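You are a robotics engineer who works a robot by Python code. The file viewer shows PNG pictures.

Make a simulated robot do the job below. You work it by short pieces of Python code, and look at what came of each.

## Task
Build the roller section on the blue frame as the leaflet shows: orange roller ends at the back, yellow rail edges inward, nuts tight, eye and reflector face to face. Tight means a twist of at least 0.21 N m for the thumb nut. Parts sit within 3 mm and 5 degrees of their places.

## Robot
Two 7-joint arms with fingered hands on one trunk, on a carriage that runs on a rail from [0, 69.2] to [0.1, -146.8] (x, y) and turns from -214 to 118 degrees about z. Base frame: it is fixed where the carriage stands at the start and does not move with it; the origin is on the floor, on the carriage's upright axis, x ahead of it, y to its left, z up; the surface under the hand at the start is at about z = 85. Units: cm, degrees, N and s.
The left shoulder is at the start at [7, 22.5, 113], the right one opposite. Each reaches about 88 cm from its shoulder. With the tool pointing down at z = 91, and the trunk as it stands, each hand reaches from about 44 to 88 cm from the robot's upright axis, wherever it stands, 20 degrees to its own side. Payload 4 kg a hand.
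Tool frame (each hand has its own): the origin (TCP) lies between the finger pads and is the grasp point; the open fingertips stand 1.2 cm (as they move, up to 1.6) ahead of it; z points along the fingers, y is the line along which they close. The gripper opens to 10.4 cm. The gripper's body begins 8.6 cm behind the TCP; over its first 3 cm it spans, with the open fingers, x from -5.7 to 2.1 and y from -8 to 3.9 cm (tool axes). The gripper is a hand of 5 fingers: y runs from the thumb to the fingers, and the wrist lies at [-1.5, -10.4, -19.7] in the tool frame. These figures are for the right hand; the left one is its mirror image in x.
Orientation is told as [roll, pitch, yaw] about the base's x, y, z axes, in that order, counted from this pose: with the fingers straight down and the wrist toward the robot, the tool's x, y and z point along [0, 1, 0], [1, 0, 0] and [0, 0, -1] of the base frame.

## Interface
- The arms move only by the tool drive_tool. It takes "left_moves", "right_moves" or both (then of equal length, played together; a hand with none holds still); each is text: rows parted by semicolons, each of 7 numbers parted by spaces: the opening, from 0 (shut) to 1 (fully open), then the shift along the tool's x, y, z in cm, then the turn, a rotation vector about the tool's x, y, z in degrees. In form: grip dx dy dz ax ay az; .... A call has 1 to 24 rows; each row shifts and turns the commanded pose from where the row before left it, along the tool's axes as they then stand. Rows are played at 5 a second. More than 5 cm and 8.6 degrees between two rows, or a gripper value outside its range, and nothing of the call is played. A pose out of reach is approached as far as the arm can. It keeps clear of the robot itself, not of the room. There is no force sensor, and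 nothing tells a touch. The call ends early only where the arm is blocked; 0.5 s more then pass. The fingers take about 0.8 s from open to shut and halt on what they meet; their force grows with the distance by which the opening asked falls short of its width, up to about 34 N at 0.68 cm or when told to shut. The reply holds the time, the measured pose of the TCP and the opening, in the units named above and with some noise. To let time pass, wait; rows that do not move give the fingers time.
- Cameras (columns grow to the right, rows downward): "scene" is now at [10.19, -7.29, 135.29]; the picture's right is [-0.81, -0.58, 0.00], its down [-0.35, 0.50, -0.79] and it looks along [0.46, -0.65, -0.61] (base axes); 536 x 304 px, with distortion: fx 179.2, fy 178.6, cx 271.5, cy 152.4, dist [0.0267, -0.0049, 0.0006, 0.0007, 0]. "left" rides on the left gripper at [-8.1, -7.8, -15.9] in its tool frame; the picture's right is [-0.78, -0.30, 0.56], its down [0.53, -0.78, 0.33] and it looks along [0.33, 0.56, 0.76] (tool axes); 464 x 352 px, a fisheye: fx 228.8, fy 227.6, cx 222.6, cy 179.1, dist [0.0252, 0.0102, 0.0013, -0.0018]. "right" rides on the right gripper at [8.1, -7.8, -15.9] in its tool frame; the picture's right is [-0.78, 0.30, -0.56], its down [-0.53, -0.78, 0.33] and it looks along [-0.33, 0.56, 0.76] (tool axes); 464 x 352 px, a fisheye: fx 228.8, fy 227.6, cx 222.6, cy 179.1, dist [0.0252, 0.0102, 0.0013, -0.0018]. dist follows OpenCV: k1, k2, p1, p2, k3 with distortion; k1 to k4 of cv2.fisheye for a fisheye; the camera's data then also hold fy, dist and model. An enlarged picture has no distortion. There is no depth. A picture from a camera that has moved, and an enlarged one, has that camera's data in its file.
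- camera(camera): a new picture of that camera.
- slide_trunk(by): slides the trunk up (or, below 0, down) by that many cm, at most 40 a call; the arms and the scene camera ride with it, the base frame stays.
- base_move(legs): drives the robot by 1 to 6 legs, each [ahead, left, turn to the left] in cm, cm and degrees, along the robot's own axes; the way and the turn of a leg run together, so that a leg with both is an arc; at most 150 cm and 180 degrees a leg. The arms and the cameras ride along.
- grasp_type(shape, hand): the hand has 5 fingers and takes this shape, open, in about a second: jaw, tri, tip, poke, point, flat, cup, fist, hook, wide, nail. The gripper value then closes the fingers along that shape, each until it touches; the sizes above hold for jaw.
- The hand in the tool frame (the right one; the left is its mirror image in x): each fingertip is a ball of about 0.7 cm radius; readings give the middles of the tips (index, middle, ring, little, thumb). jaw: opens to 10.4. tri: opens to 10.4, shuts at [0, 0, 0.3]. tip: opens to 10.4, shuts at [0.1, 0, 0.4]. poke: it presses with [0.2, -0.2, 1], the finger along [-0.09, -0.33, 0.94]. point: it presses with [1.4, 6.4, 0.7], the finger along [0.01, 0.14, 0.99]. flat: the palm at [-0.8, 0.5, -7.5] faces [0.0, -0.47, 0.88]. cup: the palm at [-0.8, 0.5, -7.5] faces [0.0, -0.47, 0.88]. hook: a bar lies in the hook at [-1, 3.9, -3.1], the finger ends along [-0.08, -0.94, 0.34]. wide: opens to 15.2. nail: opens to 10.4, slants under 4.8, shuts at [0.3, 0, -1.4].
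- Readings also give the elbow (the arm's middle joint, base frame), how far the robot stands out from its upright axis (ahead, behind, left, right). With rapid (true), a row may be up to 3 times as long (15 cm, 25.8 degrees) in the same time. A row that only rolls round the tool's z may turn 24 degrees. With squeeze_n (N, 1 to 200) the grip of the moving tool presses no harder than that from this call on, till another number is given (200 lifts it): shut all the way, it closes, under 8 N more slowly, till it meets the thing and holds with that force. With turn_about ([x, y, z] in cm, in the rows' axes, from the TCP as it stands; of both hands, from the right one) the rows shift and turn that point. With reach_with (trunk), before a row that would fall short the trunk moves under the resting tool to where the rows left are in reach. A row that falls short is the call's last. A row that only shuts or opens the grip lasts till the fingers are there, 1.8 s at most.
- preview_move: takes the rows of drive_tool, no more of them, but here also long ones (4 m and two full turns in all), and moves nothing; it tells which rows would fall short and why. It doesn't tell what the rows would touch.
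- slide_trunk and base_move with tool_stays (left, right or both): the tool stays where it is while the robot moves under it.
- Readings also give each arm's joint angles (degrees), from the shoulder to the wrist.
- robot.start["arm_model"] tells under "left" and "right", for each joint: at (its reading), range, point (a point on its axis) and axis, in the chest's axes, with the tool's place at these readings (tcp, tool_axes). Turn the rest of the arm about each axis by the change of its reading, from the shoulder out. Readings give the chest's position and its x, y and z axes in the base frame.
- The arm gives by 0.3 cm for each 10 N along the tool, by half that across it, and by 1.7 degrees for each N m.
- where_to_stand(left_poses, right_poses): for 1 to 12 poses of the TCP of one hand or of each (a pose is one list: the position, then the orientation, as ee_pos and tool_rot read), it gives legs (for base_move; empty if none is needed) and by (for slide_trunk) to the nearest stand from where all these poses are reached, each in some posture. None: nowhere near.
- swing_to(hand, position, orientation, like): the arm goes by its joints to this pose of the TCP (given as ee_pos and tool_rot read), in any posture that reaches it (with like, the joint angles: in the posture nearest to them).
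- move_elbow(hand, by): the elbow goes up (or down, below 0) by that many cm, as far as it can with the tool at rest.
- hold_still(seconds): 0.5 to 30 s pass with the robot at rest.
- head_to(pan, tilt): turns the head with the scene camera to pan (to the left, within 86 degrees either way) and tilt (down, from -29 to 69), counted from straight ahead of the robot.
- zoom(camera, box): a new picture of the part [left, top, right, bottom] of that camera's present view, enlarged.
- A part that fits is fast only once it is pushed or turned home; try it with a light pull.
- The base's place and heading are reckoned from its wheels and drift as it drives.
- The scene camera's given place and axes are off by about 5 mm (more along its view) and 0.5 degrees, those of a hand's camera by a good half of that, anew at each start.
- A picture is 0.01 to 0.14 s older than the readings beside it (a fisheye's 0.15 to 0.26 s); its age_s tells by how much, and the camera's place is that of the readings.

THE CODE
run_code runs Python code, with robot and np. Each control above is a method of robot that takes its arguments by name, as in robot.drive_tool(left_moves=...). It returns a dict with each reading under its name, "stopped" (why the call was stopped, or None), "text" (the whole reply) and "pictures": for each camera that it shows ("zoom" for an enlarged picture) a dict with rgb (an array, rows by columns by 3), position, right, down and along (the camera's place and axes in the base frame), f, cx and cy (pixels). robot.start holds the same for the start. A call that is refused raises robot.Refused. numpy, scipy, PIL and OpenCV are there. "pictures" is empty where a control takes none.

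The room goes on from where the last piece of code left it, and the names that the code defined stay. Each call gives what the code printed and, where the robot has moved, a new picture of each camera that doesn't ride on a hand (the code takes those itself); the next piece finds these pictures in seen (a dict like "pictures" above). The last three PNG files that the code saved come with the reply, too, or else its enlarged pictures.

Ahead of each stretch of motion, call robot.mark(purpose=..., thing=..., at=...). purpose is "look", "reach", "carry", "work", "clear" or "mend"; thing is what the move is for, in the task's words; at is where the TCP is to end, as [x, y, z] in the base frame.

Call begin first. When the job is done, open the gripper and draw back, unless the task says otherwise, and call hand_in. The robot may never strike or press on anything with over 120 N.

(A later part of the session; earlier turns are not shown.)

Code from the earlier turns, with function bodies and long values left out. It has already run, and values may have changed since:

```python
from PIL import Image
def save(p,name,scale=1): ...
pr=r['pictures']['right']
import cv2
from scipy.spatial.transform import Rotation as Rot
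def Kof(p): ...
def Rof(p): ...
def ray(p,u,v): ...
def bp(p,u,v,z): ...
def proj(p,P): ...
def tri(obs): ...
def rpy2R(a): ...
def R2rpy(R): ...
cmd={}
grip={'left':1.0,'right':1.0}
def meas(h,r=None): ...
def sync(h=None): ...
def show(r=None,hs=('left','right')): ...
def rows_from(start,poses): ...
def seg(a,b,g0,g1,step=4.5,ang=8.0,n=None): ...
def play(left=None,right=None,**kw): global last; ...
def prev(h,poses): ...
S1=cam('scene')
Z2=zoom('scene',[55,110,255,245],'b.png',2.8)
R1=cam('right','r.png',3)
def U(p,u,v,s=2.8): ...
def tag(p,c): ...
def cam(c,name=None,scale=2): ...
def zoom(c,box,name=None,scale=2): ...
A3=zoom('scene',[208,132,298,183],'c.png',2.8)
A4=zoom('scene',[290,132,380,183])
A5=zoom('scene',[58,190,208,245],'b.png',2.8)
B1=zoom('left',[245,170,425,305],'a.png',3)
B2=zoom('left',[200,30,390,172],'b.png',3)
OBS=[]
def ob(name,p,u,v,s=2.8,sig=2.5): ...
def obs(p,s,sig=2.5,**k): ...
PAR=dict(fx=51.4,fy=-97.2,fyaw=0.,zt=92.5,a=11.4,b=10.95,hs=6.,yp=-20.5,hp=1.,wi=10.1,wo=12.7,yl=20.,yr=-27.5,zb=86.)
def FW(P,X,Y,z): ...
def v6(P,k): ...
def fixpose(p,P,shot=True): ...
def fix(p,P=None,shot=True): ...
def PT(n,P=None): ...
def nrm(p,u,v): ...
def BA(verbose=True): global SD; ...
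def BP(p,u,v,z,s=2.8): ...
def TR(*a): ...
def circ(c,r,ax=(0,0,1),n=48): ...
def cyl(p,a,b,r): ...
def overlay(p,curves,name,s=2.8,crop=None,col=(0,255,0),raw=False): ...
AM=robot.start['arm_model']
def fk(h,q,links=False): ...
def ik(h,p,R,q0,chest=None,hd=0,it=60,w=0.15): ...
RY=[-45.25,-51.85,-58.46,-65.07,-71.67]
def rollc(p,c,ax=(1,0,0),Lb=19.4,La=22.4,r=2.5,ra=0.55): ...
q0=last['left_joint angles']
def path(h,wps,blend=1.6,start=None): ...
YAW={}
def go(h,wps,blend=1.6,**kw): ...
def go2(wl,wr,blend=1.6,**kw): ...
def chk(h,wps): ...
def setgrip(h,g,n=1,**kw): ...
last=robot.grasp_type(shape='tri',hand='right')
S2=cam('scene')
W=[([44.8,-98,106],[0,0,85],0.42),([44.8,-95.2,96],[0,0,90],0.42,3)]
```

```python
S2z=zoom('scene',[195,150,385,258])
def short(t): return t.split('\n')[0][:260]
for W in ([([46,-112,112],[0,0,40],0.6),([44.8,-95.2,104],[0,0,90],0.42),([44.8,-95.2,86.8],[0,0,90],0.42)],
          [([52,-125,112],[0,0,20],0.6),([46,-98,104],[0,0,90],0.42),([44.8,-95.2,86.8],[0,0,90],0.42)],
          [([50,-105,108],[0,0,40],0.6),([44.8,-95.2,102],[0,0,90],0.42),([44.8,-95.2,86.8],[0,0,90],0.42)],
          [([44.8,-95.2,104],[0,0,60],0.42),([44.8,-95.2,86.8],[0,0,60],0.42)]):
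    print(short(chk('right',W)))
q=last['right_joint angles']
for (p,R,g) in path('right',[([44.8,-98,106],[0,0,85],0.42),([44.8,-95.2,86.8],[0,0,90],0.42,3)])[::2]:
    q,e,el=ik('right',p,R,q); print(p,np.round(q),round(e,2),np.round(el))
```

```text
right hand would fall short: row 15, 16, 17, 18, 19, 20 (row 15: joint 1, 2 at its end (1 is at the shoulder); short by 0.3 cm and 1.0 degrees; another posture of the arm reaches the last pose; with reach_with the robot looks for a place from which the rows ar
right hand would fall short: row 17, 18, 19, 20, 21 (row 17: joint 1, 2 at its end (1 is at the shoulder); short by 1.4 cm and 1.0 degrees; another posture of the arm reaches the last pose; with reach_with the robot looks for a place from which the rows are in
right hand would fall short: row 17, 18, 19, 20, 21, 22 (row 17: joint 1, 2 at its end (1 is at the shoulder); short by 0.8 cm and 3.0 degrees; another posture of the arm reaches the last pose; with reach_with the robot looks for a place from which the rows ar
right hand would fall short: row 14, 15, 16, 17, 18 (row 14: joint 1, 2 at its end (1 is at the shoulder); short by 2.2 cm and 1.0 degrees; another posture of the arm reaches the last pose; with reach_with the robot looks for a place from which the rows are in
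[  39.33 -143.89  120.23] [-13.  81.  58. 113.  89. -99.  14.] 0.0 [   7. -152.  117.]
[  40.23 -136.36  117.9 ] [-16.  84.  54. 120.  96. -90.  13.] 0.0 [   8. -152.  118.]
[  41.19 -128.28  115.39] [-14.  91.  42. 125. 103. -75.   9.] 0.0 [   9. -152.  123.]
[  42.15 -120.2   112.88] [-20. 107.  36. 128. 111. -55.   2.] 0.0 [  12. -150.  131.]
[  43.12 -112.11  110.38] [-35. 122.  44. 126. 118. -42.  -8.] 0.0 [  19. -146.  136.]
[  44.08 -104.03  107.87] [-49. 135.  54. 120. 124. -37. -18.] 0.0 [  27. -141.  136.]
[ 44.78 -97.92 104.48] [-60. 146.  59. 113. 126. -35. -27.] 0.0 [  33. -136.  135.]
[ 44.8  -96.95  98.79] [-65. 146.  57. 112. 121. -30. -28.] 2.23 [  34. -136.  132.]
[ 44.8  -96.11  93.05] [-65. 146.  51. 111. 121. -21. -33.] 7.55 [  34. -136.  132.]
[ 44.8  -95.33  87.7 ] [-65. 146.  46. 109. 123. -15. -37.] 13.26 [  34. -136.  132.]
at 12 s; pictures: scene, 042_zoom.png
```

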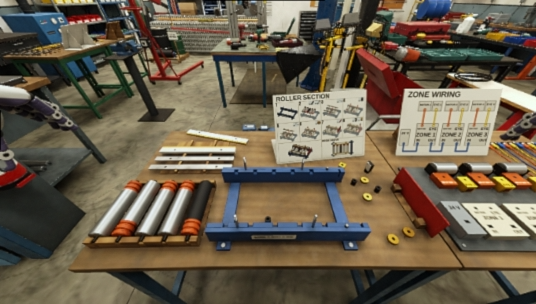

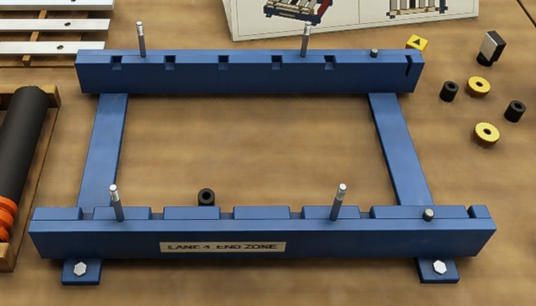

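```python
def jpath(h,q0,q1,n=8):
    for t in np.linspace(0,1,n+1):
        q=np.array(q0)*(1-t)+np.array(q1)*t; p,R,L,_=fk(h,q,True); c=np.array(last['chest position']); print(p+c,np.round(R2rpy(R)),np.round(L[3]+c))
q,e,el=ik('right',np.array([44.8,-95.2,103]),rpy2R([0,0,90]),[55,45,55,105,-90,-60,-30]); print(q,e,el)
q,e,el=ik('right',np.array([44.8,-95.2,103]),rpy2R([0,0,90]),[55,45,55,105,90,-60,-30]); print(q,e,el)
jpath('right',last['right_joint angles'],q)
print(ik('right',np.array([44.8,-95.2,86.8]),rpy2R([0,0,90]),q))
```

```text
[ 138.64    9.37 -146.    110.11 -158.97  -25.68  -91.88] 2.953578904019869 [  30.6  -122.53  145.12]
[ 64.92  27.53 -56.01 109.95  85.49 -81.35 -16.16] 1.7583250636949353e-14 [  35.58 -132.44  108.75]
[  39.57 -144.77  120.74] [-0. -0. -0.] [  10. -152.  116.]
[  42.25 -141.85  116.04] [4. 1. 8.] [  12. -151.  112.]
[  45.01 -137.25  112.09] [ 8.  1. 17.] [  14. -149.  109.]
[  47.48 -131.21  109.08] [10.  0. 28.] [  18. -147.  107.]
[  49.24 -124.09  107.03] [11. -1. 39.] [  21. -145.  106.]
[  49.94 -116.37  105.76] [10. -3. 51.] [  25. -142.  105.]
[  49.38 -108.62  104.95] [ 8. -4. 64.] [  29. -139.  106.]
[  47.58 -101.38  104.17] [ 4. -3. 77.] [  32. -136.  107.]
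[ 44.8 -95.2 103. ] [ 0. -0. 90.] [  36. -132.  109.]
(array([ 50.83,  29.97, -65.93, 104.57,  74.4 , -66.13, -27.52]), np.float64(1.584623136892141e-14), array([  31.16, -133.59,  102.3 ]))
at 12 s; pictures: none, as the robot has not moved
```

```python
def swing(h,pos,rpy,like=None):
    global last
    a=dict(hand=h,position=[float(x) for x in pos],orientation=[float(x) for x in rpy])
    if like is not None: a['like']=[float(x) for x in like]
    last=robot.swing_to(**a); cmd[h]=(np.array(pos,float),rpy2R(rpy)); YAW[h]=rpy[2]
    if last['stopped']: print('STOPPED',last['stopped'])
    return last
swing('right',[44.8,-95.2,102],[0,0,90],[72,30,-48,108,90,-75,-10]); show()
R2=cam('right','r.png',3)
```

```text
left [41.86, -53.13, 121.16] [0.0, 0.0, -0.2] gap 10.36 J [85.0, 91.0, -46.0, 116.0, 91.0, -92.0, 26.0] elb [9.0, -39.0, 122.0]
right [44.82, -95.31, 102.07] [0.1, 0.1, 90.0] gap 10.18 J [65.0, 28.0, -58.0, 109.0, 85.0, -80.0, -17.0] elb [35.0, -133.0, 109.0]
t 15.8 base [0.0, -96.26, -0.3] chest [-0.04, -95.73, 120.92]
at 16 s; pictures: scene, r.png
```

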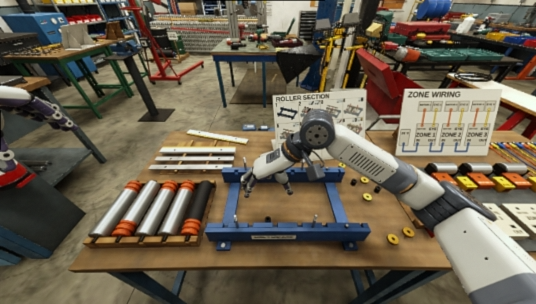

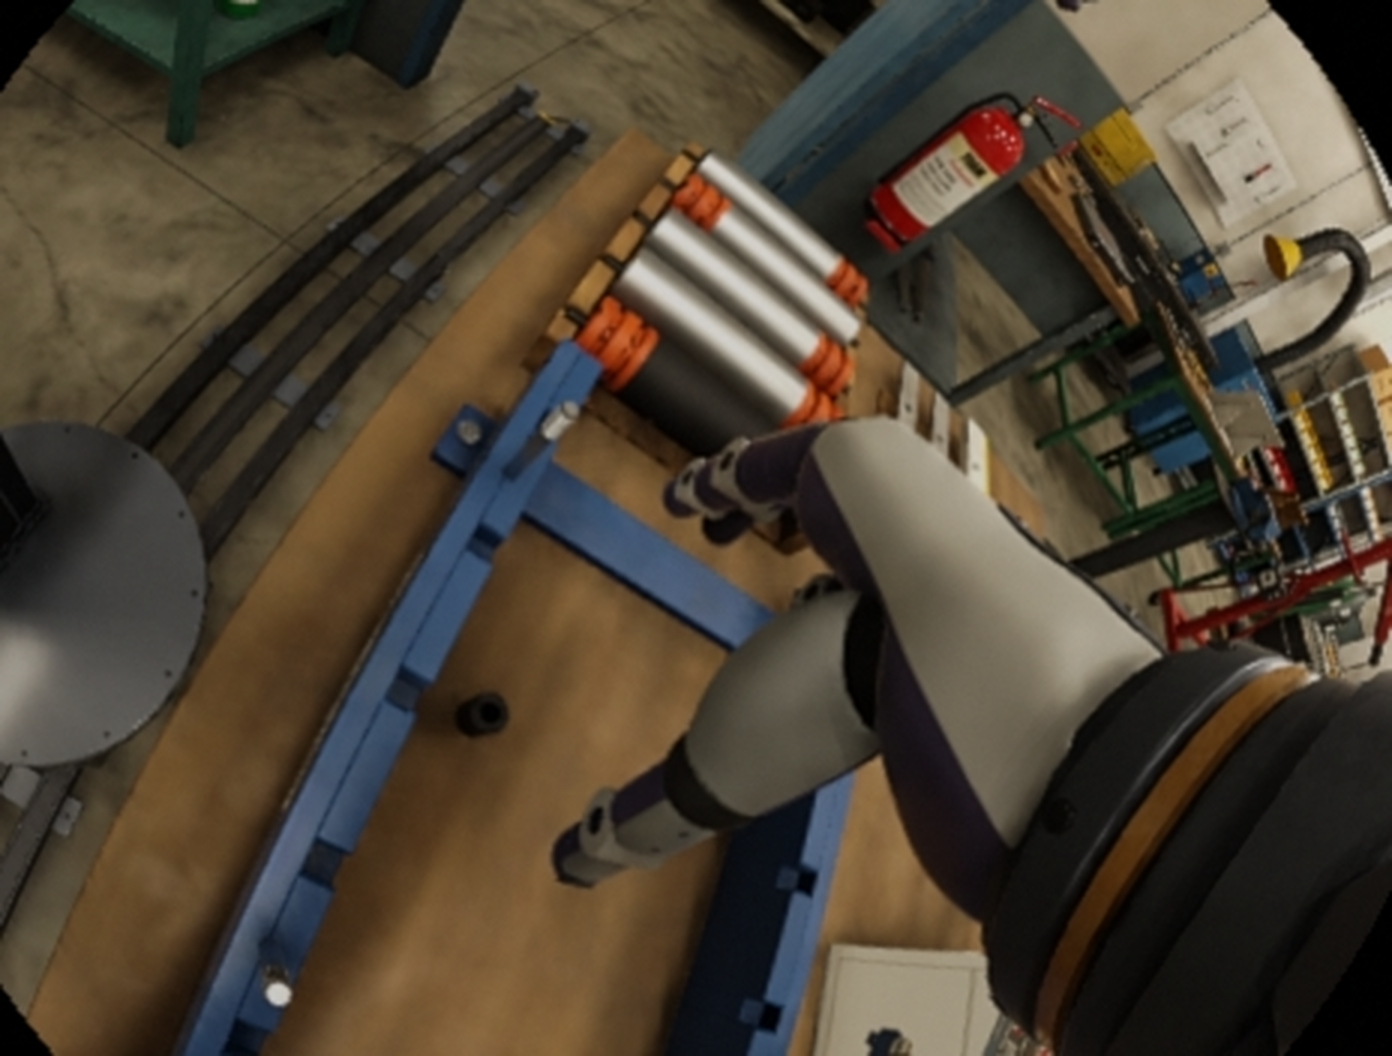

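```python
from scipy.ndimage import map_coordinates,gaussian_filter
def zat(c,P,half=3.0,base=None):
    """sharp enlargement round a point"""
    b=base or cam(c); q=fix(b); uv=proj(q,P)[0]; d=np.linalg.norm(P-q['position'])
    H,Wd=b['rgb'].shape[:2]; r=max(half/d*b['f'],Wd/12/1.0 if c=='scene' else 30)
    rx,ry=(r,r*0.57) if c=='scene' else (r,r)
    box=[max(0,uv[0]-rx),max(0,uv[1]-ry),min(Wd,uv[0]+rx),min(H,uv[1]+ry)]
    if box[2]-box[0]<10 or box[3]-box[1]<10: return None
    return zoom(c,box)
def gray(p,sg=0.7,w=(1/3,1/3,1/3)): return gaussian_filter(p['rgb'].astype(float)@np.array(w),sg)
def ringfit(p,c,r,pol,rng=0.5,ax=(0,0,1),w=(1/3,1/3,1/3),q=None):
    q=q or fix(p); g=gray(p,0.7,w); c=np.array(c,float); uc=proj(q,c)[0]
    C=proj(q,circ(c,r,ax,40))[:-1]; t=np.roll(C,-1,0)-np.roll(C,1,0); n=np.c_[t[:,1],-t[:,0]]; n/=np.linalg.norm(n,axis=1)[:,None]
    n*=np.sign(((C-uc)*n).sum(1))[:,None]; px=np.linalg.norm(C-uc,axis=1).max()/r
    def sc(D):
        A=C[None]+D[:,None]; f=lambda X: map_coordinates(g,[X[...,1],X[...,0]],order=1,mode='nearest')
        d=pol*(f(A-1.2*n)-f(A+1.2*n)); return (np.sign(d)*np.sqrt(np.abs(d))).mean(1)
    best=np.zeros(2)
    for R_,st in((rng*px,1.),(1.2,0.15)):
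        a=np.arange(-R_,R_+1e-6,st); D=np.array(np.meshgrid(a,a)).reshape(2,-1).T+best; s=sc(D); best=D[s.argmax()]
    return uc+best,C+best,s.max()
def tile(p,uc,curves,label,size=340,span=None):
    span=span or 90; k=size/span; M=np.array([[k,0,size/2-k*uc[0]],[0,k,size/2-k*uc[1]]])
    im=cv2.warpAffine(p['rgb'].astype(np.uint8),M,(size,size),flags=cv2.INTER_CUBIC)
    for C in curves:
        for x in C[::2]*k+M[:,2]: cv2.circle(im,(int(round(x[0]*8)),int(round(x[1]*8))),8,(255,0,255),-1,cv2.LINE_AA,3)
    cv2.putText(im,label,(4,16),0,0.55,(0,255,0),2); return im
def sheet(T,name,cols=4):
    T=list(T); cols=min(cols,len(T)); T+=[np.zeros_like(T[0])]*(-len(T)%cols)
    Image.fromarray(np.vstack([np.hstack(T[i:i+cols]) for i in range(0,len(T),cols)])).save(name)
def feat(n):
    if n[:2]=='sp': return 0.5,-1
    if n[0]=='s': return 0.30,1
    if n[0]=='p': return 0.36,1
    if n[:4]=='bolt': return 0.70,1
    if n[0]=='n': return 0.45,-1
    if n[0]=='k': return 0.55,-1
    if n[0]=='r': return 0.5,-1
CAND={}
def survey(items,name='sv.png',rng=0.6):
    CAND.clear(); T=[]
    for c,ns in items.items():
        b=cam(c)
        for n in ns:
            X=PT(n); p=zat(c,X,base=b)
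            if p is None: print('out of view',c,n); continue
            r,pol=feat(n); uc,C,s=ringfit(p,X,r,pol,rng); q=fix(p); e=bp(q,*uc,X[2])-X
            px=np.linalg.norm(C-uc,axis=1).max()/r; i=len(T); CAND[i]=(n,p,uc,3.2*px)
            T.append(tile(p,uc,[C],'%d %s %s'%(i,c[0],n),span=3.2*px)); print(i,c,n,'off',e[:2],'score %.1f'%s)
    sheet(T,name)
def accept(*ids,**adj):
    for i in ids:
        d=(0,0)
        if isinstance(i,tuple): i,*d=i
        n,p,uc,span=CAND[i]; u=uc+np.array(d)*span/340; OBS.append((n,p,u[0],u[1],max(0.5,span/3.2*0.015)))
obs(S2z,1,1.0,sFL=(113,187),sFR=(343,187),sBL=(140.5,23),sBR=(306.5,22.5),pF=(429,212),pB=(374,50.5),boltL=(80,267.5),boltR=(440,266.5))
del OBS[-8:]
survey({'right':['sFL','sFR','spI','boltL','k1R','k2R'],'scene':['sFL','sFR','sBL','pF','pB','spI','boltL','boltR','k1L','r1L','n3','n1'],'left':['sBL','sFL','k1L','k1R','boltL','spI']})
```

```text
0 right sFL off [0.27 0.09] score 6.7
1 right sFR off [0.25 0.15] score 10.1
2 right spI off [0.32 0.07] score 3.6
3 right boltL off [0.35 0.  ] score 2.9
4 right k1R off [-0.76 -0.93] score 0.7
5 right k2R off [ 0.09 -0.66] score 0.6
6 scene sFL off [-0.01  0.03] score 10.7
7 scene sFR off [-0.04 -0.01] score 9.1
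8 scene sBL off [0.03 0.01] score 10.2
9 scene pF off [-0.06  0.01] score 6.5
10 scene pB off [-0.09  0.01] score 7.7
11 scene spI off [ 0.01 -0.02] score 4.6
12 scene boltL off [0.03 0.02] score 6.4
13 scene boltR off [-0.02  0.01] score 3.5
14 scene k1L off [-0.08 -0.03] score 8.6
15 scene r1L off [-0.02 -0.02] score 10.4
16 scene n3 off [-0.1   0.02] score 9.1
17 scene n1 off [-0.05 -0.01] score 10.9
18 left sBL off [-0.06  0.03] score 9.2
19 left sFL off [-0.01  0.02] score 11.2
20 left k1L off [-0.07 -0.03] score 7.9
21 left k1R off [-0.05  0.01] score 7.6
22 left boltL off [0.07 0.02] score 5.9
23 left spI off [0.02 0.08] score 3.4
at 16 s; pictures: none, as the robot has not moved
```

View /workdir/runs/start0/sv.png

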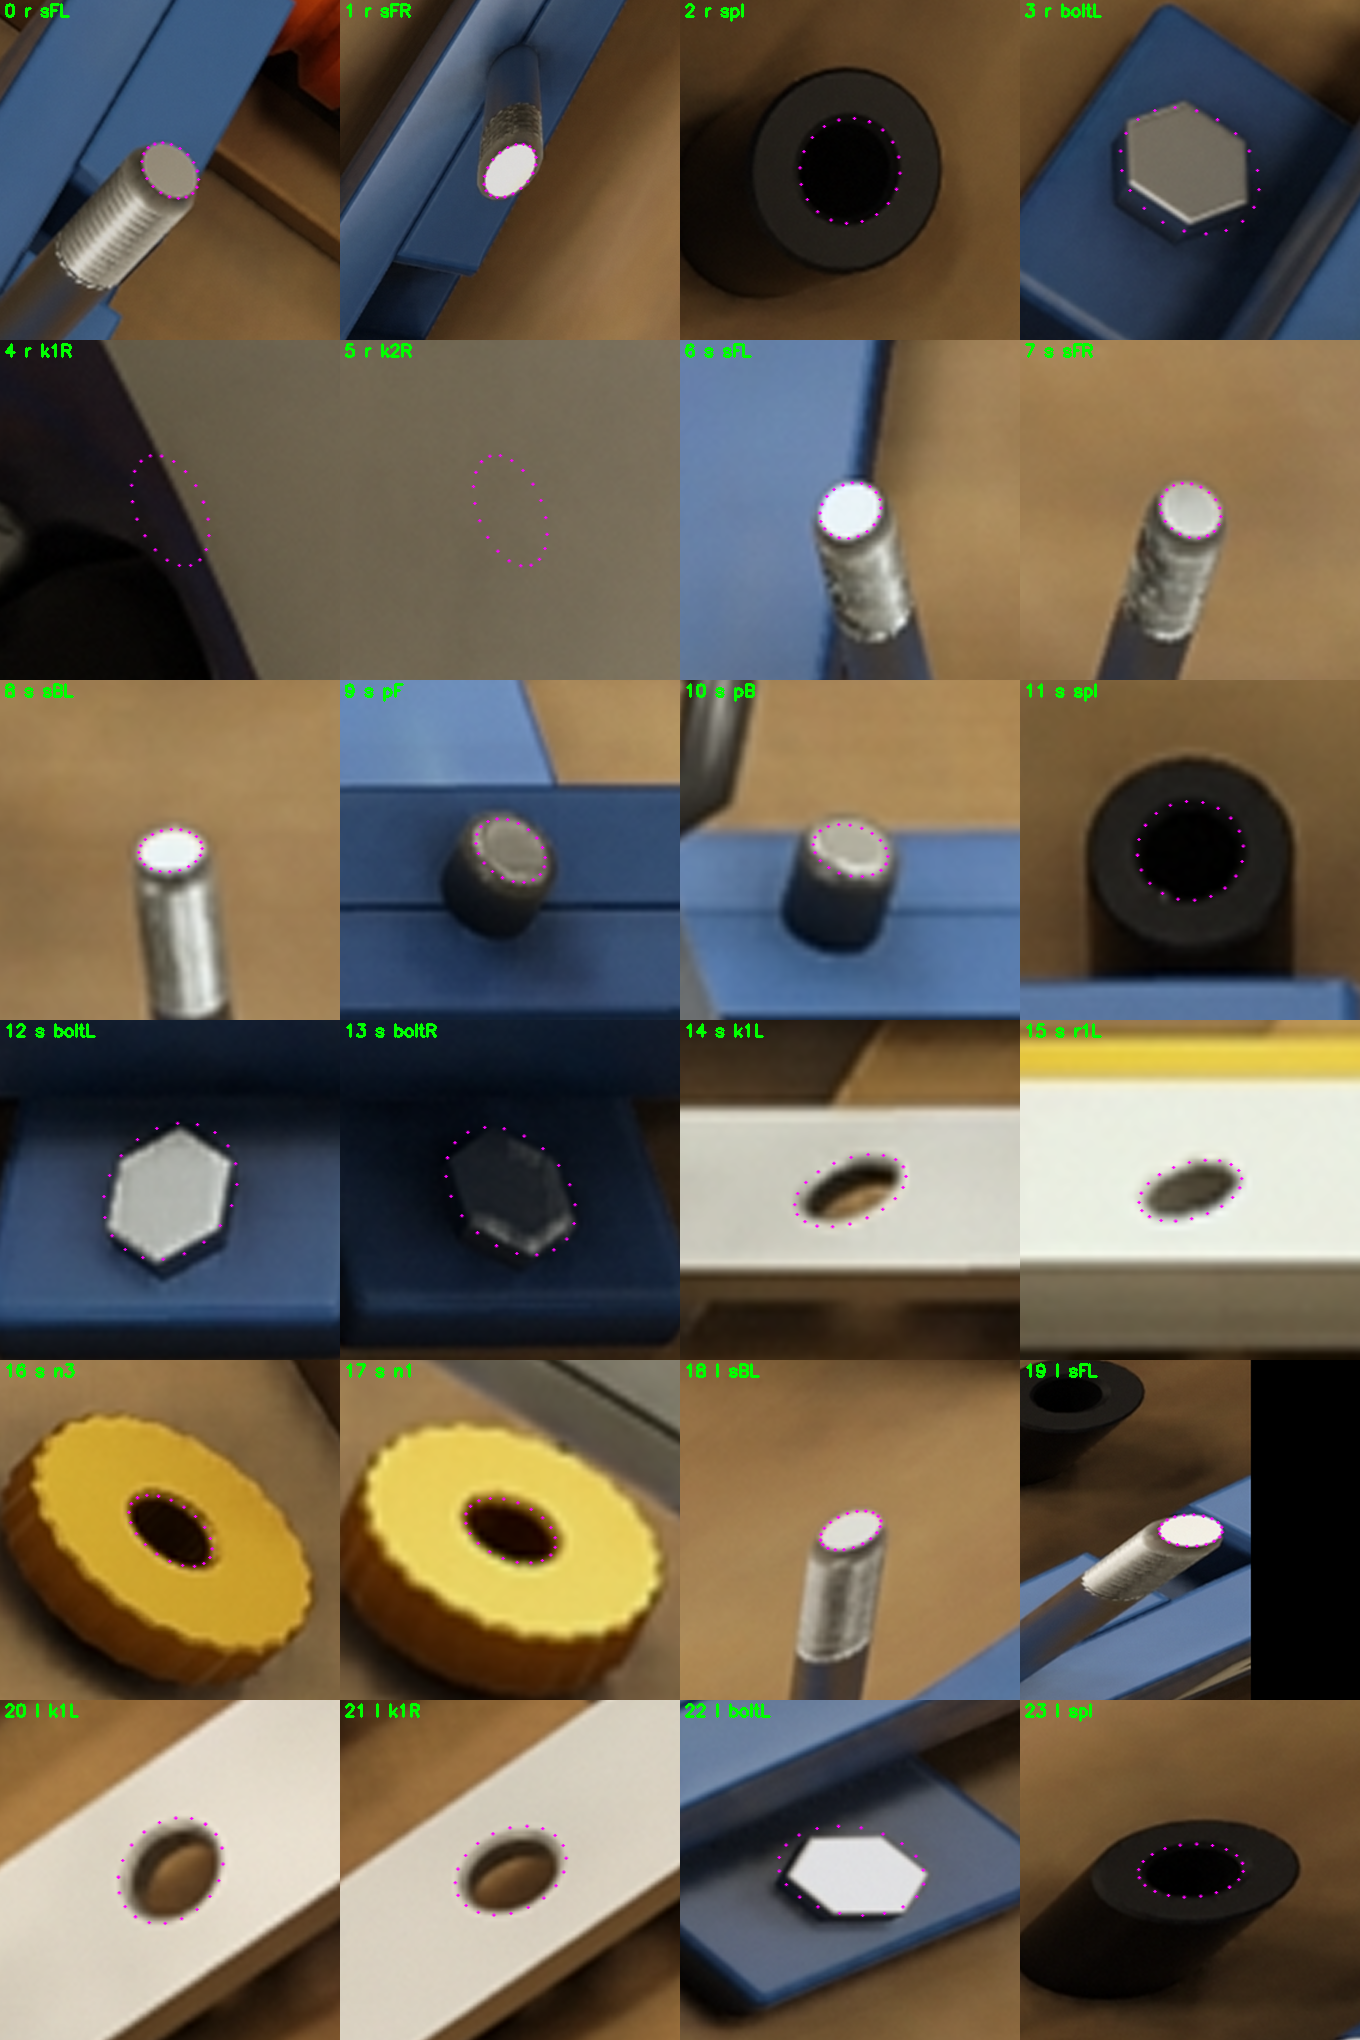

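```python
accept(0,1,2,(3,-3,-8),6,7,8,9,10,11,12,13,14,15,16,17,18,19,20,21,(22,3,4),23)
BA()
for n in('spI','sFL','sFR','sBL','sBR'): print(n,PT(n))
print(chk('right',[([45,-95.2,86.8],[0,0,90],0.42,3)]))
```

```text
rms cm 0.036 chi 0.51
  big cFLi left 1 [ 0.11 -0.11] [ 2.82 -2.7 ]
scene [-0.01 -0.21  0.74 -0.84  0.2  -0.24] +- [0.13 0.18 0.16 0.08 0.14 0.12]
left [-0.09  0.11  0.15  0.06  0.18 -0.04] +- [0.24 0.19 0.2  0.14 0.15 0.15]
right [-0.08  0.08 -0.38  0.33  0.05 -0.04] +- [0.15 0.13 0.18 0.14 0.13 0.15]
{'fx': (51.06, 0.18), 'fy': (-97.23, 0.14), 'fyaw': (0.14, 0.17), 'zt': (92.34, 0.26), 'a': (11.37, 0.05), 'b': (10.77, 0.05), 'hs': (6.11, 0.04), 'yp': (-20.34, 0.09), 'hp': (1.13, 0.04), 'wi': (10.09, 0.05), 'wo': (12.63, 0.06), 'yl': (19.78, 0.09), 'yr': (-27.01, 0.12), 'zb': (86.19, 0.28), 'zsp': (87.39, 0.28), 'zbo': (86.6, 0.28), 'zk': (87.24, 0.29), 'zr1': (87.94, 0.3), 'znut': (86.44, 0.29), 'zr2': (86.15, 0.31)}
spI [ 44.93 -95.06  87.39]
sFL [ 39.66 -86.49  98.45]
sFR [  39.71 -108.03   98.45]
sBL [ 62.41 -86.43  98.45]
sBR [  62.46 -107.97   98.45]
every row is in reach
right fingertips at the last pose, as now bent (base frame): [[44.1, -89.4, 86.5], [45.9, -89.3, 86.4], [47.5, -95.9, 92.3], [48.7, -96.0, 92.9], [45.0, -101.2, 86.6]]
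at 16 s; pictures: scene
```

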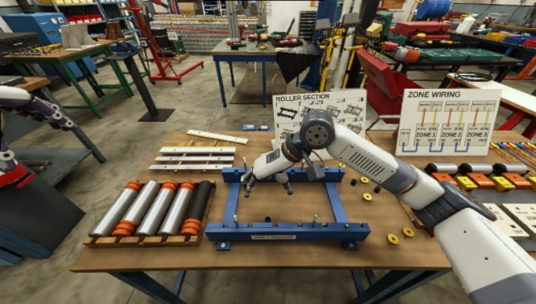

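```python
robot.mark(purpose='reach',thing='spacer inside the frame',at=[44.93,-95.15,87.2])
go('right',[([44.93,-95.15,93],[0,0,90],0.36,3.5),([44.93,-95.15,87.2],None,0.36,2.2)]); show(hs=['right']); print(last['right_fingertips'])
def tipsW(h): p,R=meas(h); return p+np.array(last[h+'_fingertips'])@R.T
print(tipsW('right'))
p=zat('right',np.array([44.93,-95.1,87.]),4.5); overlay(p,[circ(PT('spI'),0.95)]+[circ(t,0.7,t-p['position']) for t in tipsW('right')[[0,1,4]]],'a.png',2)
p=zat('scene',np.array([44.93,-95.1,90.]),8); save(p,'b.png',2)
```

```text
right [44.92, -95.16, 87.2] [0.1, 0.1, 90.0] gap 3.44 J [50.0, 29.0, -65.0, 104.0, 74.0, -68.0, -28.0] elb [31.0, -133.0, 102.0]
t 17.7 base [0.0, -96.26, -0.3] chest [-0.05, -95.71, 120.91]
[[0.88, 2.65, 0.42], [-0.83, 2.53, 0.43], [-2.58, -0.69, -5.55], [-3.65, -0.81, -6.19], [0.07, -2.5, 0.33]]
[[ 44.04 -92.51  86.78]
 [ 45.75 -92.63  86.76]
 [ 47.51 -95.84  92.75]
 [ 48.58 -95.96  93.39]
 [ 44.85 -97.66  86.87]]
at 18 s; pictures: scene, a.png, b.png
```

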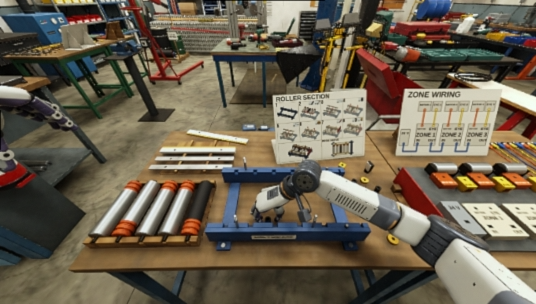

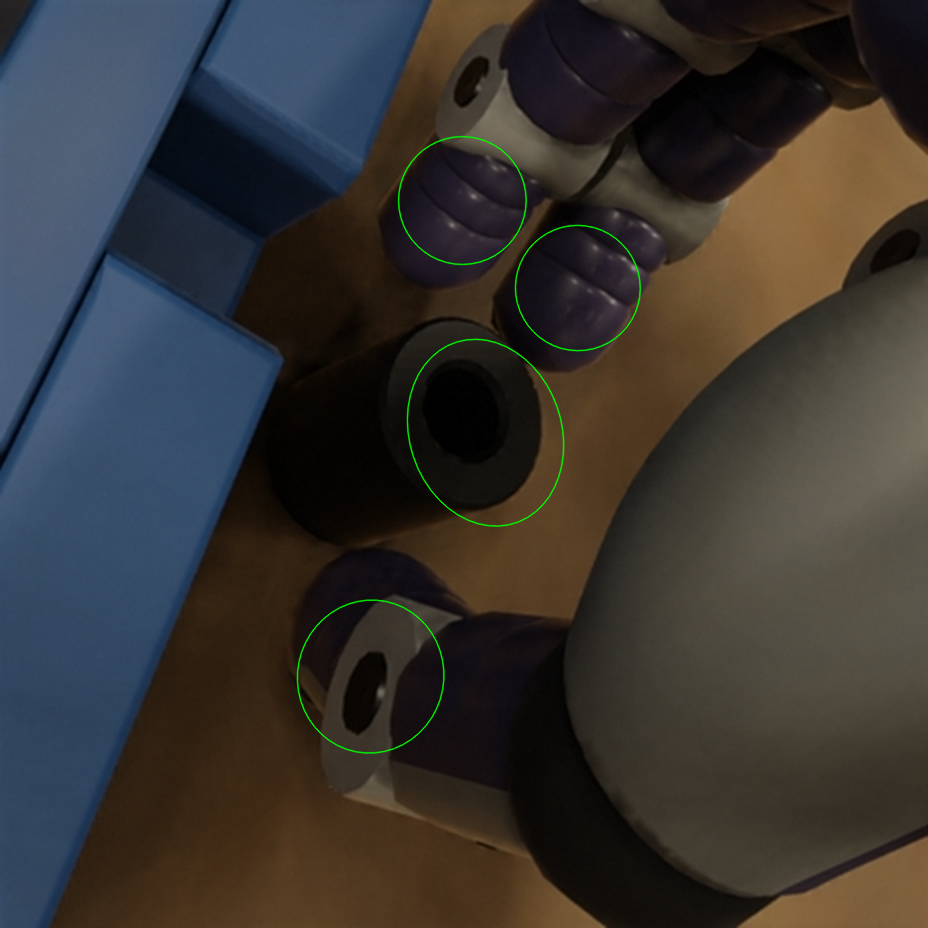

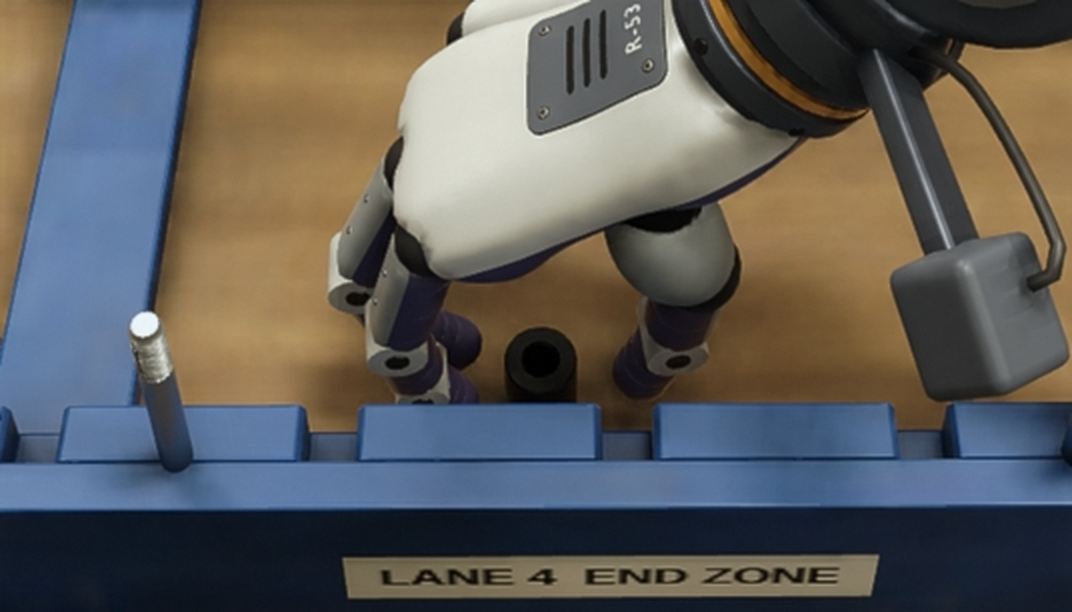

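```python
np.set_printoptions(precision=3)
def camintool(p,pose): 
    P,R=pose; return R.T@(p['position']-P), R.T@Rof(p)
R3=cam('right')
for p,pose in((R3,cmd['right']),(R3,meas('right')),(R2,(np.array([44.8,-95.2,102]),rpy2R([0,0,90]))),(R2,(np.array([44.82,-95.31,102.07]),rpy2R([0.1,0.1,90]))),(R1,(np.array([39.19,-145.12,112.78]),rpy2R([0,0.1,-0.4]))),(pr,meas('right',robot.start))):
    a,b=camintool(p,pose); print(a,b.T.ravel())
print(seen['scene']['position'],seen['scene']['along'],S2['position'],S2['along'],S1['position'],S1['along'])
np.set_printoptions(precision=2)
survey({'right':['spI','sFL'],'scene':['spI','sFL','sFR','sBL']})
```

```text
[  8.1   -7.78 -15.96] [-0.779  0.296 -0.553 -0.532 -0.778  0.333 -0.331  0.554  0.764]
[  8.118  -7.798 -15.932] [-0.778  0.295 -0.555 -0.533 -0.778  0.334 -0.333  0.555  0.762]
[  7.96  -7.88 -15.97] [-0.776  0.297 -0.556 -0.534 -0.778  0.33  -0.335  0.553  0.763]
[  8.008  -7.798 -15.872] [-0.775  0.296 -0.558 -0.535 -0.778  0.33  -0.336  0.554  0.762]
[  8.166  -7.745 -15.897] [-0.775  0.295 -0.559 -0.536 -0.776  0.333 -0.336  0.558  0.759]
[  8.2   -7.56 -15.96] [-0.776  0.296 -0.557 -0.535 -0.777  0.333 -0.334  0.556  0.761]
[ 13.81 -95.84 142.8 ] [ 0.766 -0.004 -0.642] [ 13.81 -95.84 142.75] [ 0.766 -0.004 -0.642] [ 13.82 -95.84 134.82] [ 0.766 -0.004 -0.642]
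0 right spI off [-0.32  0.1 ] score 2.1
1 right sFL off [-0.38 -1.25] score 6.4
2 scene spI off [ 0.   -0.02] score 3.8
3 scene sFL off [-0.01  0.01] score 10.8
4 scene sFR off [-0.01 -0.  ] score 10.2
5 scene sBL off [0.03 0.02] score 10.3
at 18 s; pictures: sv.png
```

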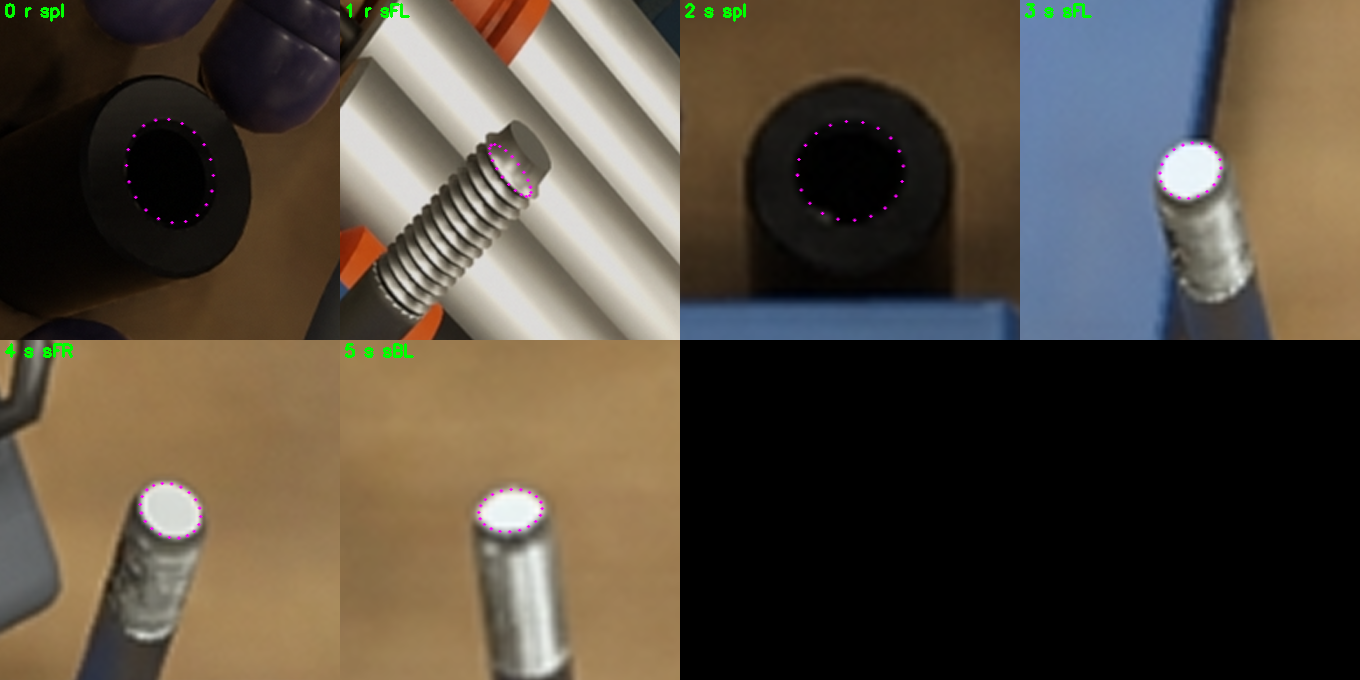

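```python
accept((0,-3,7),(1,21,-24),2,3,4,5)
BA()
for n in('spI','sFL','sFR','sBL','sBR'): print(n,PT(n))
```

```text
rms cm 0.036 chi 0.51
  big cFLi left 1 [ 0.11 -0.11] [ 2.81 -2.7 ]
scene [-0.06 -0.19  0.68 -0.87  0.21 -0.24] +- [0.12 0.18 0.16 0.08 0.14 0.12]
left [-0.21  0.19  0.22  0.04  0.2  -0.01] +- [0.22 0.18 0.2  0.14 0.14 0.15]
right [-0.04  0.14 -0.38  0.3   0.08 -0.09] +- [0.14 0.12 0.18 0.14 0.13 0.14]
{'fx': (51.09, 0.15), 'fy': (-97.19, 0.13), 'fyaw': (0.14, 0.17), 'zt': (92.2, 0.24), 'a': (11.41, 0.04), 'b': (10.81, 0.04), 'hs': (6.13, 0.04), 'yp': (-20.41, 0.07), 'hp': (1.13, 0.04), 'wi': (10.12, 0.04), 'wo': (12.67, 0.05), 'yl': (19.85, 0.08), 'yr': (-27.1, 0.1), 'zb': (86.02, 0.25), 'zsp': (87.23, 0.25), 'zbo': (86.44, 0.25), 'zk': (87.07, 0.26), 'zr1': (87.76, 0.27), 'znut': (86.27, 0.26), 'zr2': (85.95, 0.28)}
spI [ 44.93 -95.02  87.23]
sFL [ 39.66 -86.41  98.33]
sFR [  39.71 -108.03   98.33]
sBL [ 62.47 -86.36  98.33]
sBR [  62.52 -107.97   98.33]
at 18 s; pictures: none, as the robot has not moved
```

```python
robot.mark(purpose='reach',thing='spacer inside the frame',at=[44.93,-95.15,87.2])
setgrip('right',0,squeeze_n=12); show(hs=['right']); print(last['right_fingertips'])
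p=zat('right',np.array([44.93,-95.1,87.]),4.5); save(p,'a.png',1.5)
W=[([44.93,-95.15,90],[0,0,90],0,1.5),([45.5,-95.5,103],[0,0,90],0,3.5),([58,-136,105],[0,0,80],0)]
print(short(chk('right',W)))
```

```text
right [44.96, -95.14, 87.24] [0.1, 0.1, 90.0] gap 1.2 J [51.0, 29.0, -65.0, 104.0, 74.0, -68.0, -28.0] elb [31.0, -133.0, 102.0]
t 19.1 base [0.0, -96.26, -0.3] chest [-0.04, -95.71, 120.91]
[[0.93, 1.16, 0.44], [-0.79, 1.2, 0.39], [-2.5, -0.68, -5.56], [-3.57, -0.77, -6.16], [-0.03, -1.78, 0.29]]
every row is in reach
at 19 s; pictures: scene, a.png
```

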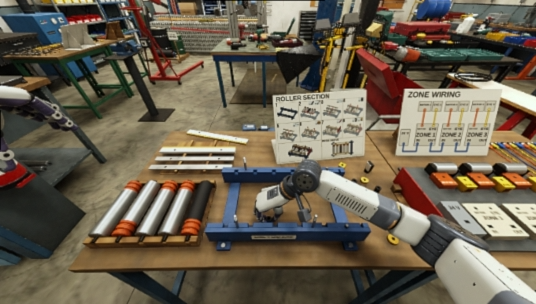

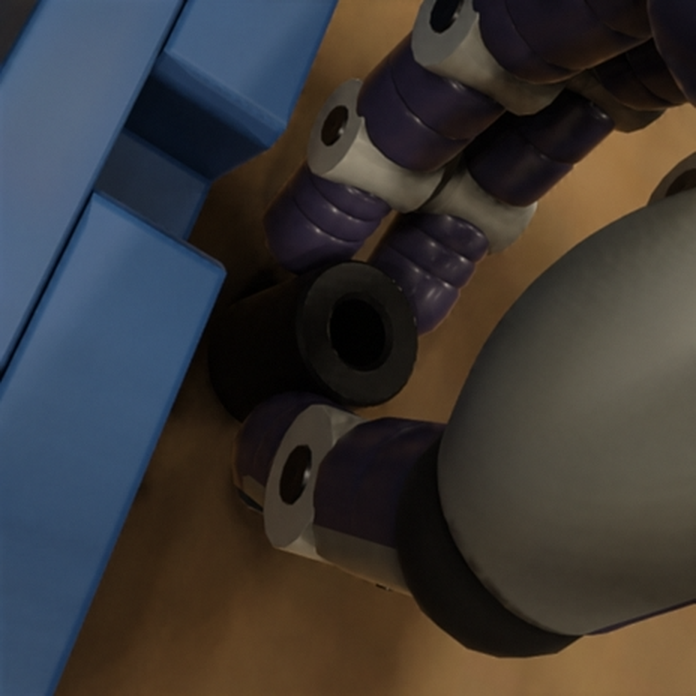

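```python
AX=[TR((A5,*a,2.8),(B1,*b,3))[0] for a,b in zip([(152,534),(415,532),(675,531),(935,529),(1193,527)],[(160,816),(333,738),(535,650),(756,551),(1015,441)])]
print(np.array(AX))
WL=[([48.9,-45.1,104],[0,0,-90],0.6,3.5),([48.9,-45.1,97],[0,0,-90],0.54,3)]
print(short(chk('left',WL+[([48.9,-45.1,88.4],[0,0,-90],0.54,3)])))
```

```text
[[ 37.79 -45.01  88.32]
 [ 37.87 -51.55  88.22]
 [ 37.82 -58.31  88.37]
 [ 37.89 -64.85  88.27]
 [ 37.85 -71.46  88.31]]
every row is in reach
at 19 s; pictures: scene
```

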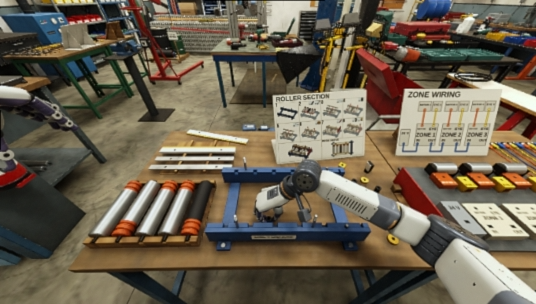

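```python
RY=[-45.0,-51.6,-58.22,-64.83,-71.44]; RX=49.05; RZ=88.3
robot.mark(purpose='reach',thing='leftmost steel roller',at=[48.7,-44.9,97])
WL=[([48.7,-44.9,104],[0,0,-90],0.6,3.5),([48.7,-44.9,97],[0,0,-90],0.54,2.5)]
go2(WL,W); show(); print(last['right_fingertips'],last['left_fingertips'])
```

```text
left [48.74, -44.86, 97.06] [-0.1, -0.2, -89.8] gap 5.57 J [68.0, 72.0, -65.0, 64.0, 119.0, -96.0, -97.0] elb [19.0, -42.0, 117.0]
right [58.02, -136.26, 105.12] [0.1, 0.2, 80.2] gap 0.98 J [70.0, 53.0, -43.0, 63.0, 101.0, -100.0, -70.0] elb [28.0, -145.0, 114.0]
t 23.0 base [0.0, -96.26, -0.3] chest [0.05, -95.75, 120.77]
[[0.91, 1.12, 0.42], [-0.92, 1.17, 0.4], [-2.43, -0.41, -6.52], [-3.68, -0.51, -7.06], [-0.02, -1.52, 0.29]] [[-0.53, 3.48, 0.43], [1.06, 3.52, 0.37], [2.73, 3.59, 0.01], [4.33, 3.69, -1.17], [-0.02, -3.6, 0.25]]
at 23 s; pictures: scene
```

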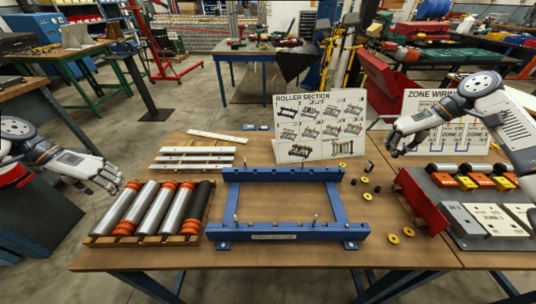

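```python
L4=cam('left','l.png',3); R4=cam('right','r.png',3)
```

```text
at 23 s; pictures: l.png, r.png
```

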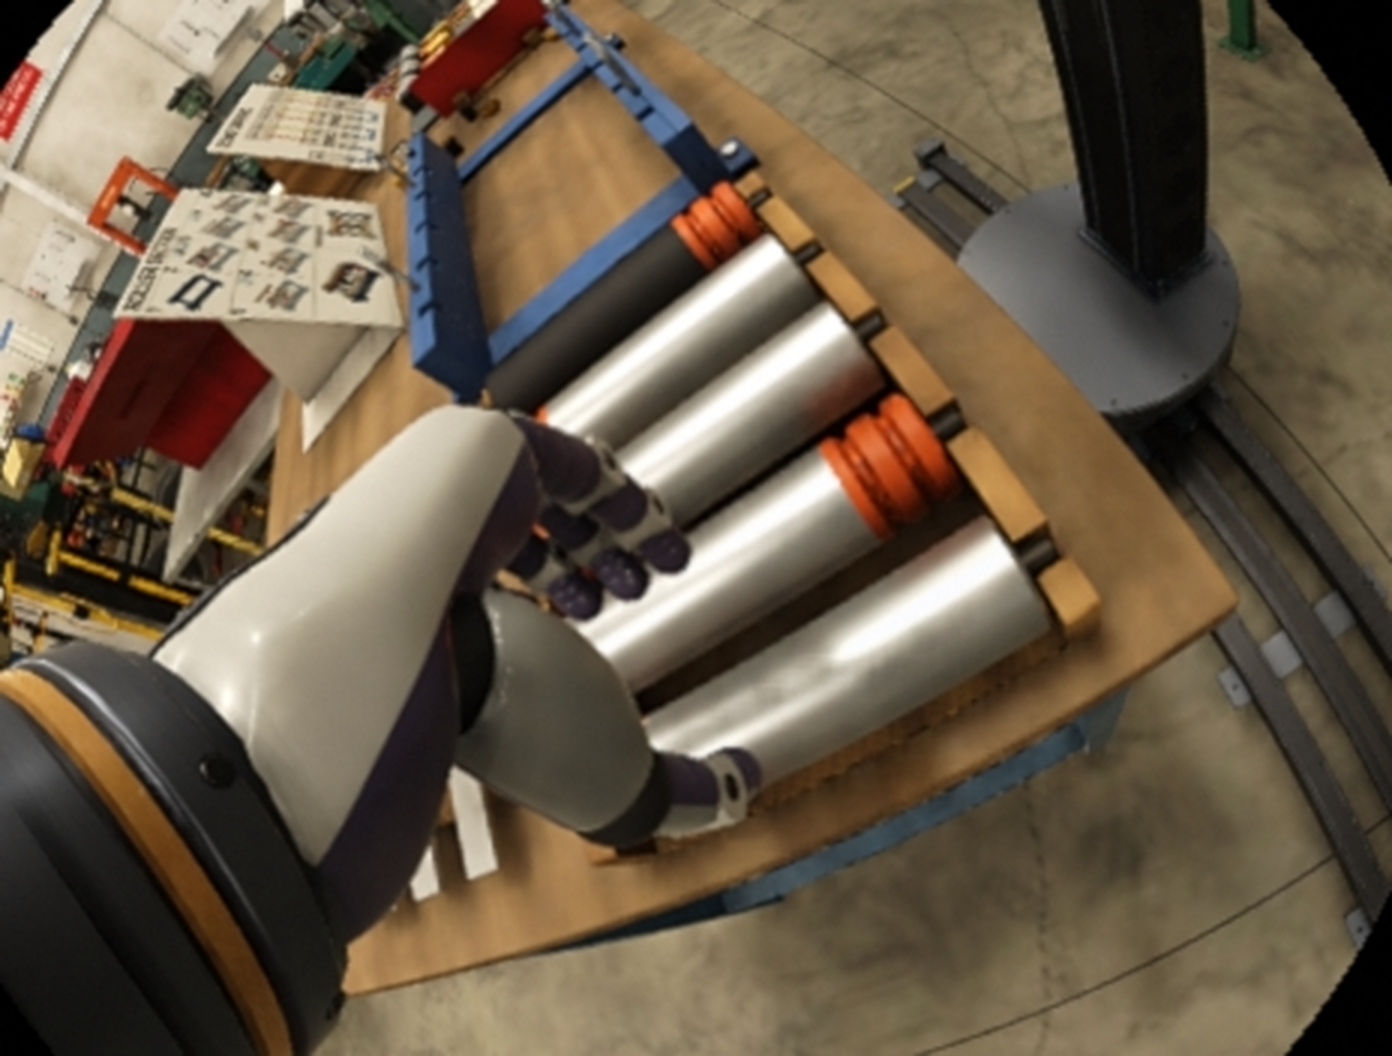

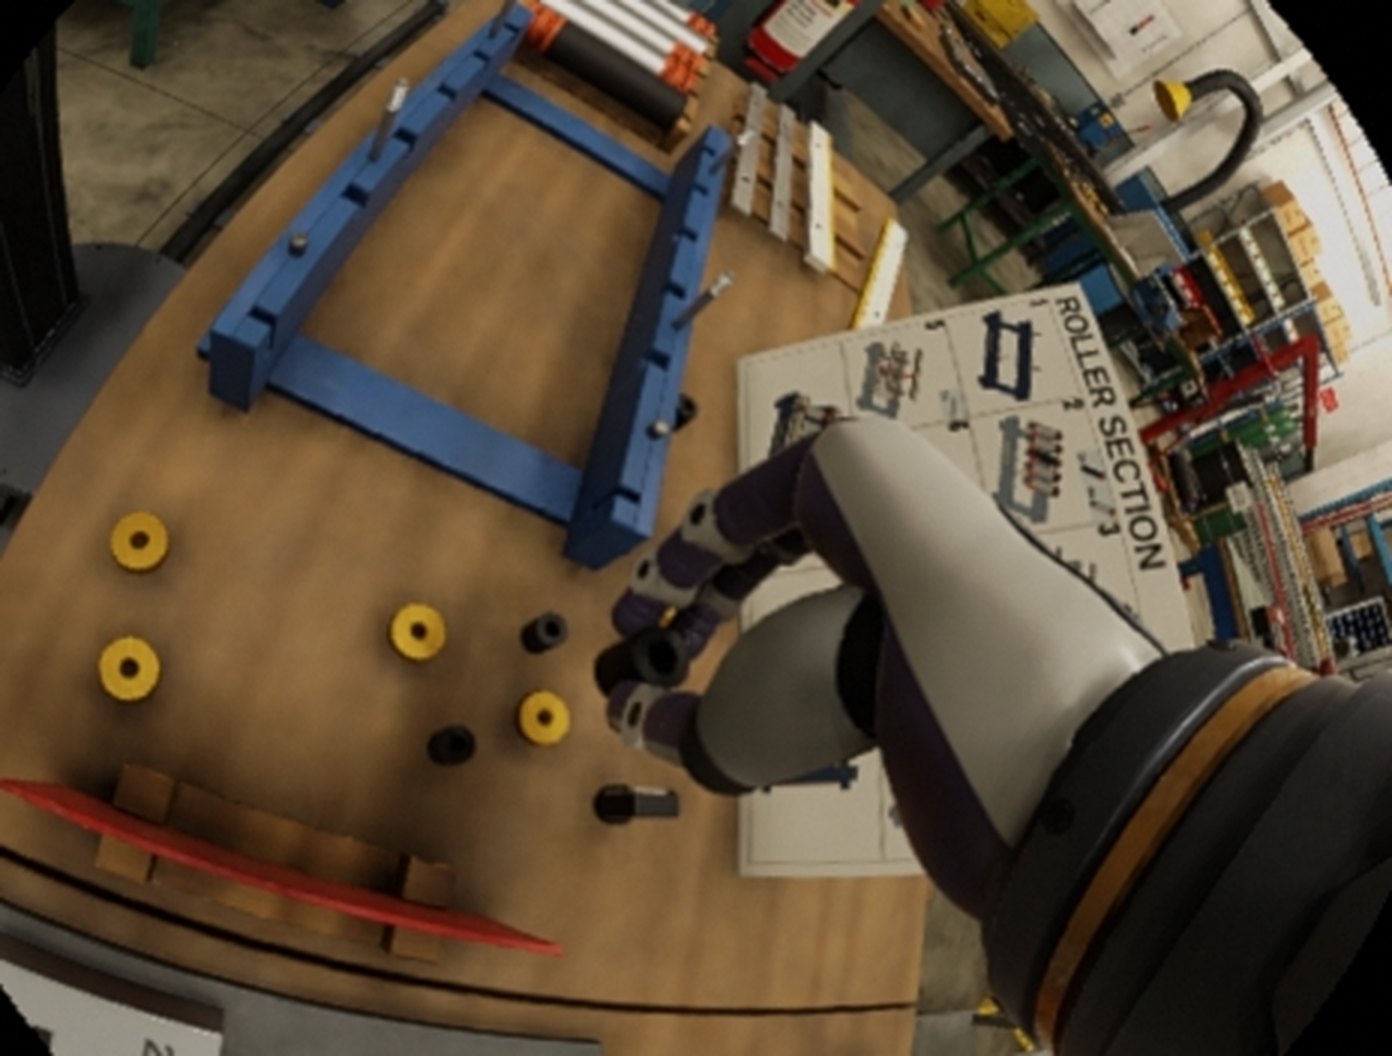

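```python
print(BP(R4,688,407,PAR['zsp'],3))
X=BP(R4,688,407,PAR['zsp'],3); PAR['spB.x'],PAR['spB.y']=X[:2]
survey({'right':['sFR','sBR','sBL','pF','pB','spB','sp1','sp2','n1','n2','n3','n4'],'left':['boltL','sFL','sBL','sFR']})
LZ4=zoom('left',[225,50,385,230],'a.png',3)
```

```text
[  67.13 -109.13   87.23]
0 right sFR off [ 0.17 -0.75] score 5.1
1 right sBR off [-0.07  0.02] score 6.4
2 right sBL off [-0.34 -1.16] score 5.4
3 right pF off [-0.05 -0.02] score 5.0
4 right pB off [-0.02  0.02] score 6.9
5 right spB off [0.16 0.05] score 5.0
6 right sp1 off [-0.01  0.06] score 4.5
7 right sp2 off [ 0.02 -0.02] score 2.9
8 right n1 off [-0.01 -0.03] score 5.6
9 right n2 off [-0.01 -0.07] score 5.7
10 right n3 off [-0.01 -0.09] score 5.9
11 right n4 off [-0.   -0.06] score 5.5
12 left boltL off [ 0.13 -0.17] score 6.6
13 left sFL off [ 0.12 -0.02] score 8.4
14 left sBL off [-0.31  0.82] score 6.2
15 left sFR off [0.12 0.16] score 7.2
at 23 s; pictures: sv.png, a.png
```

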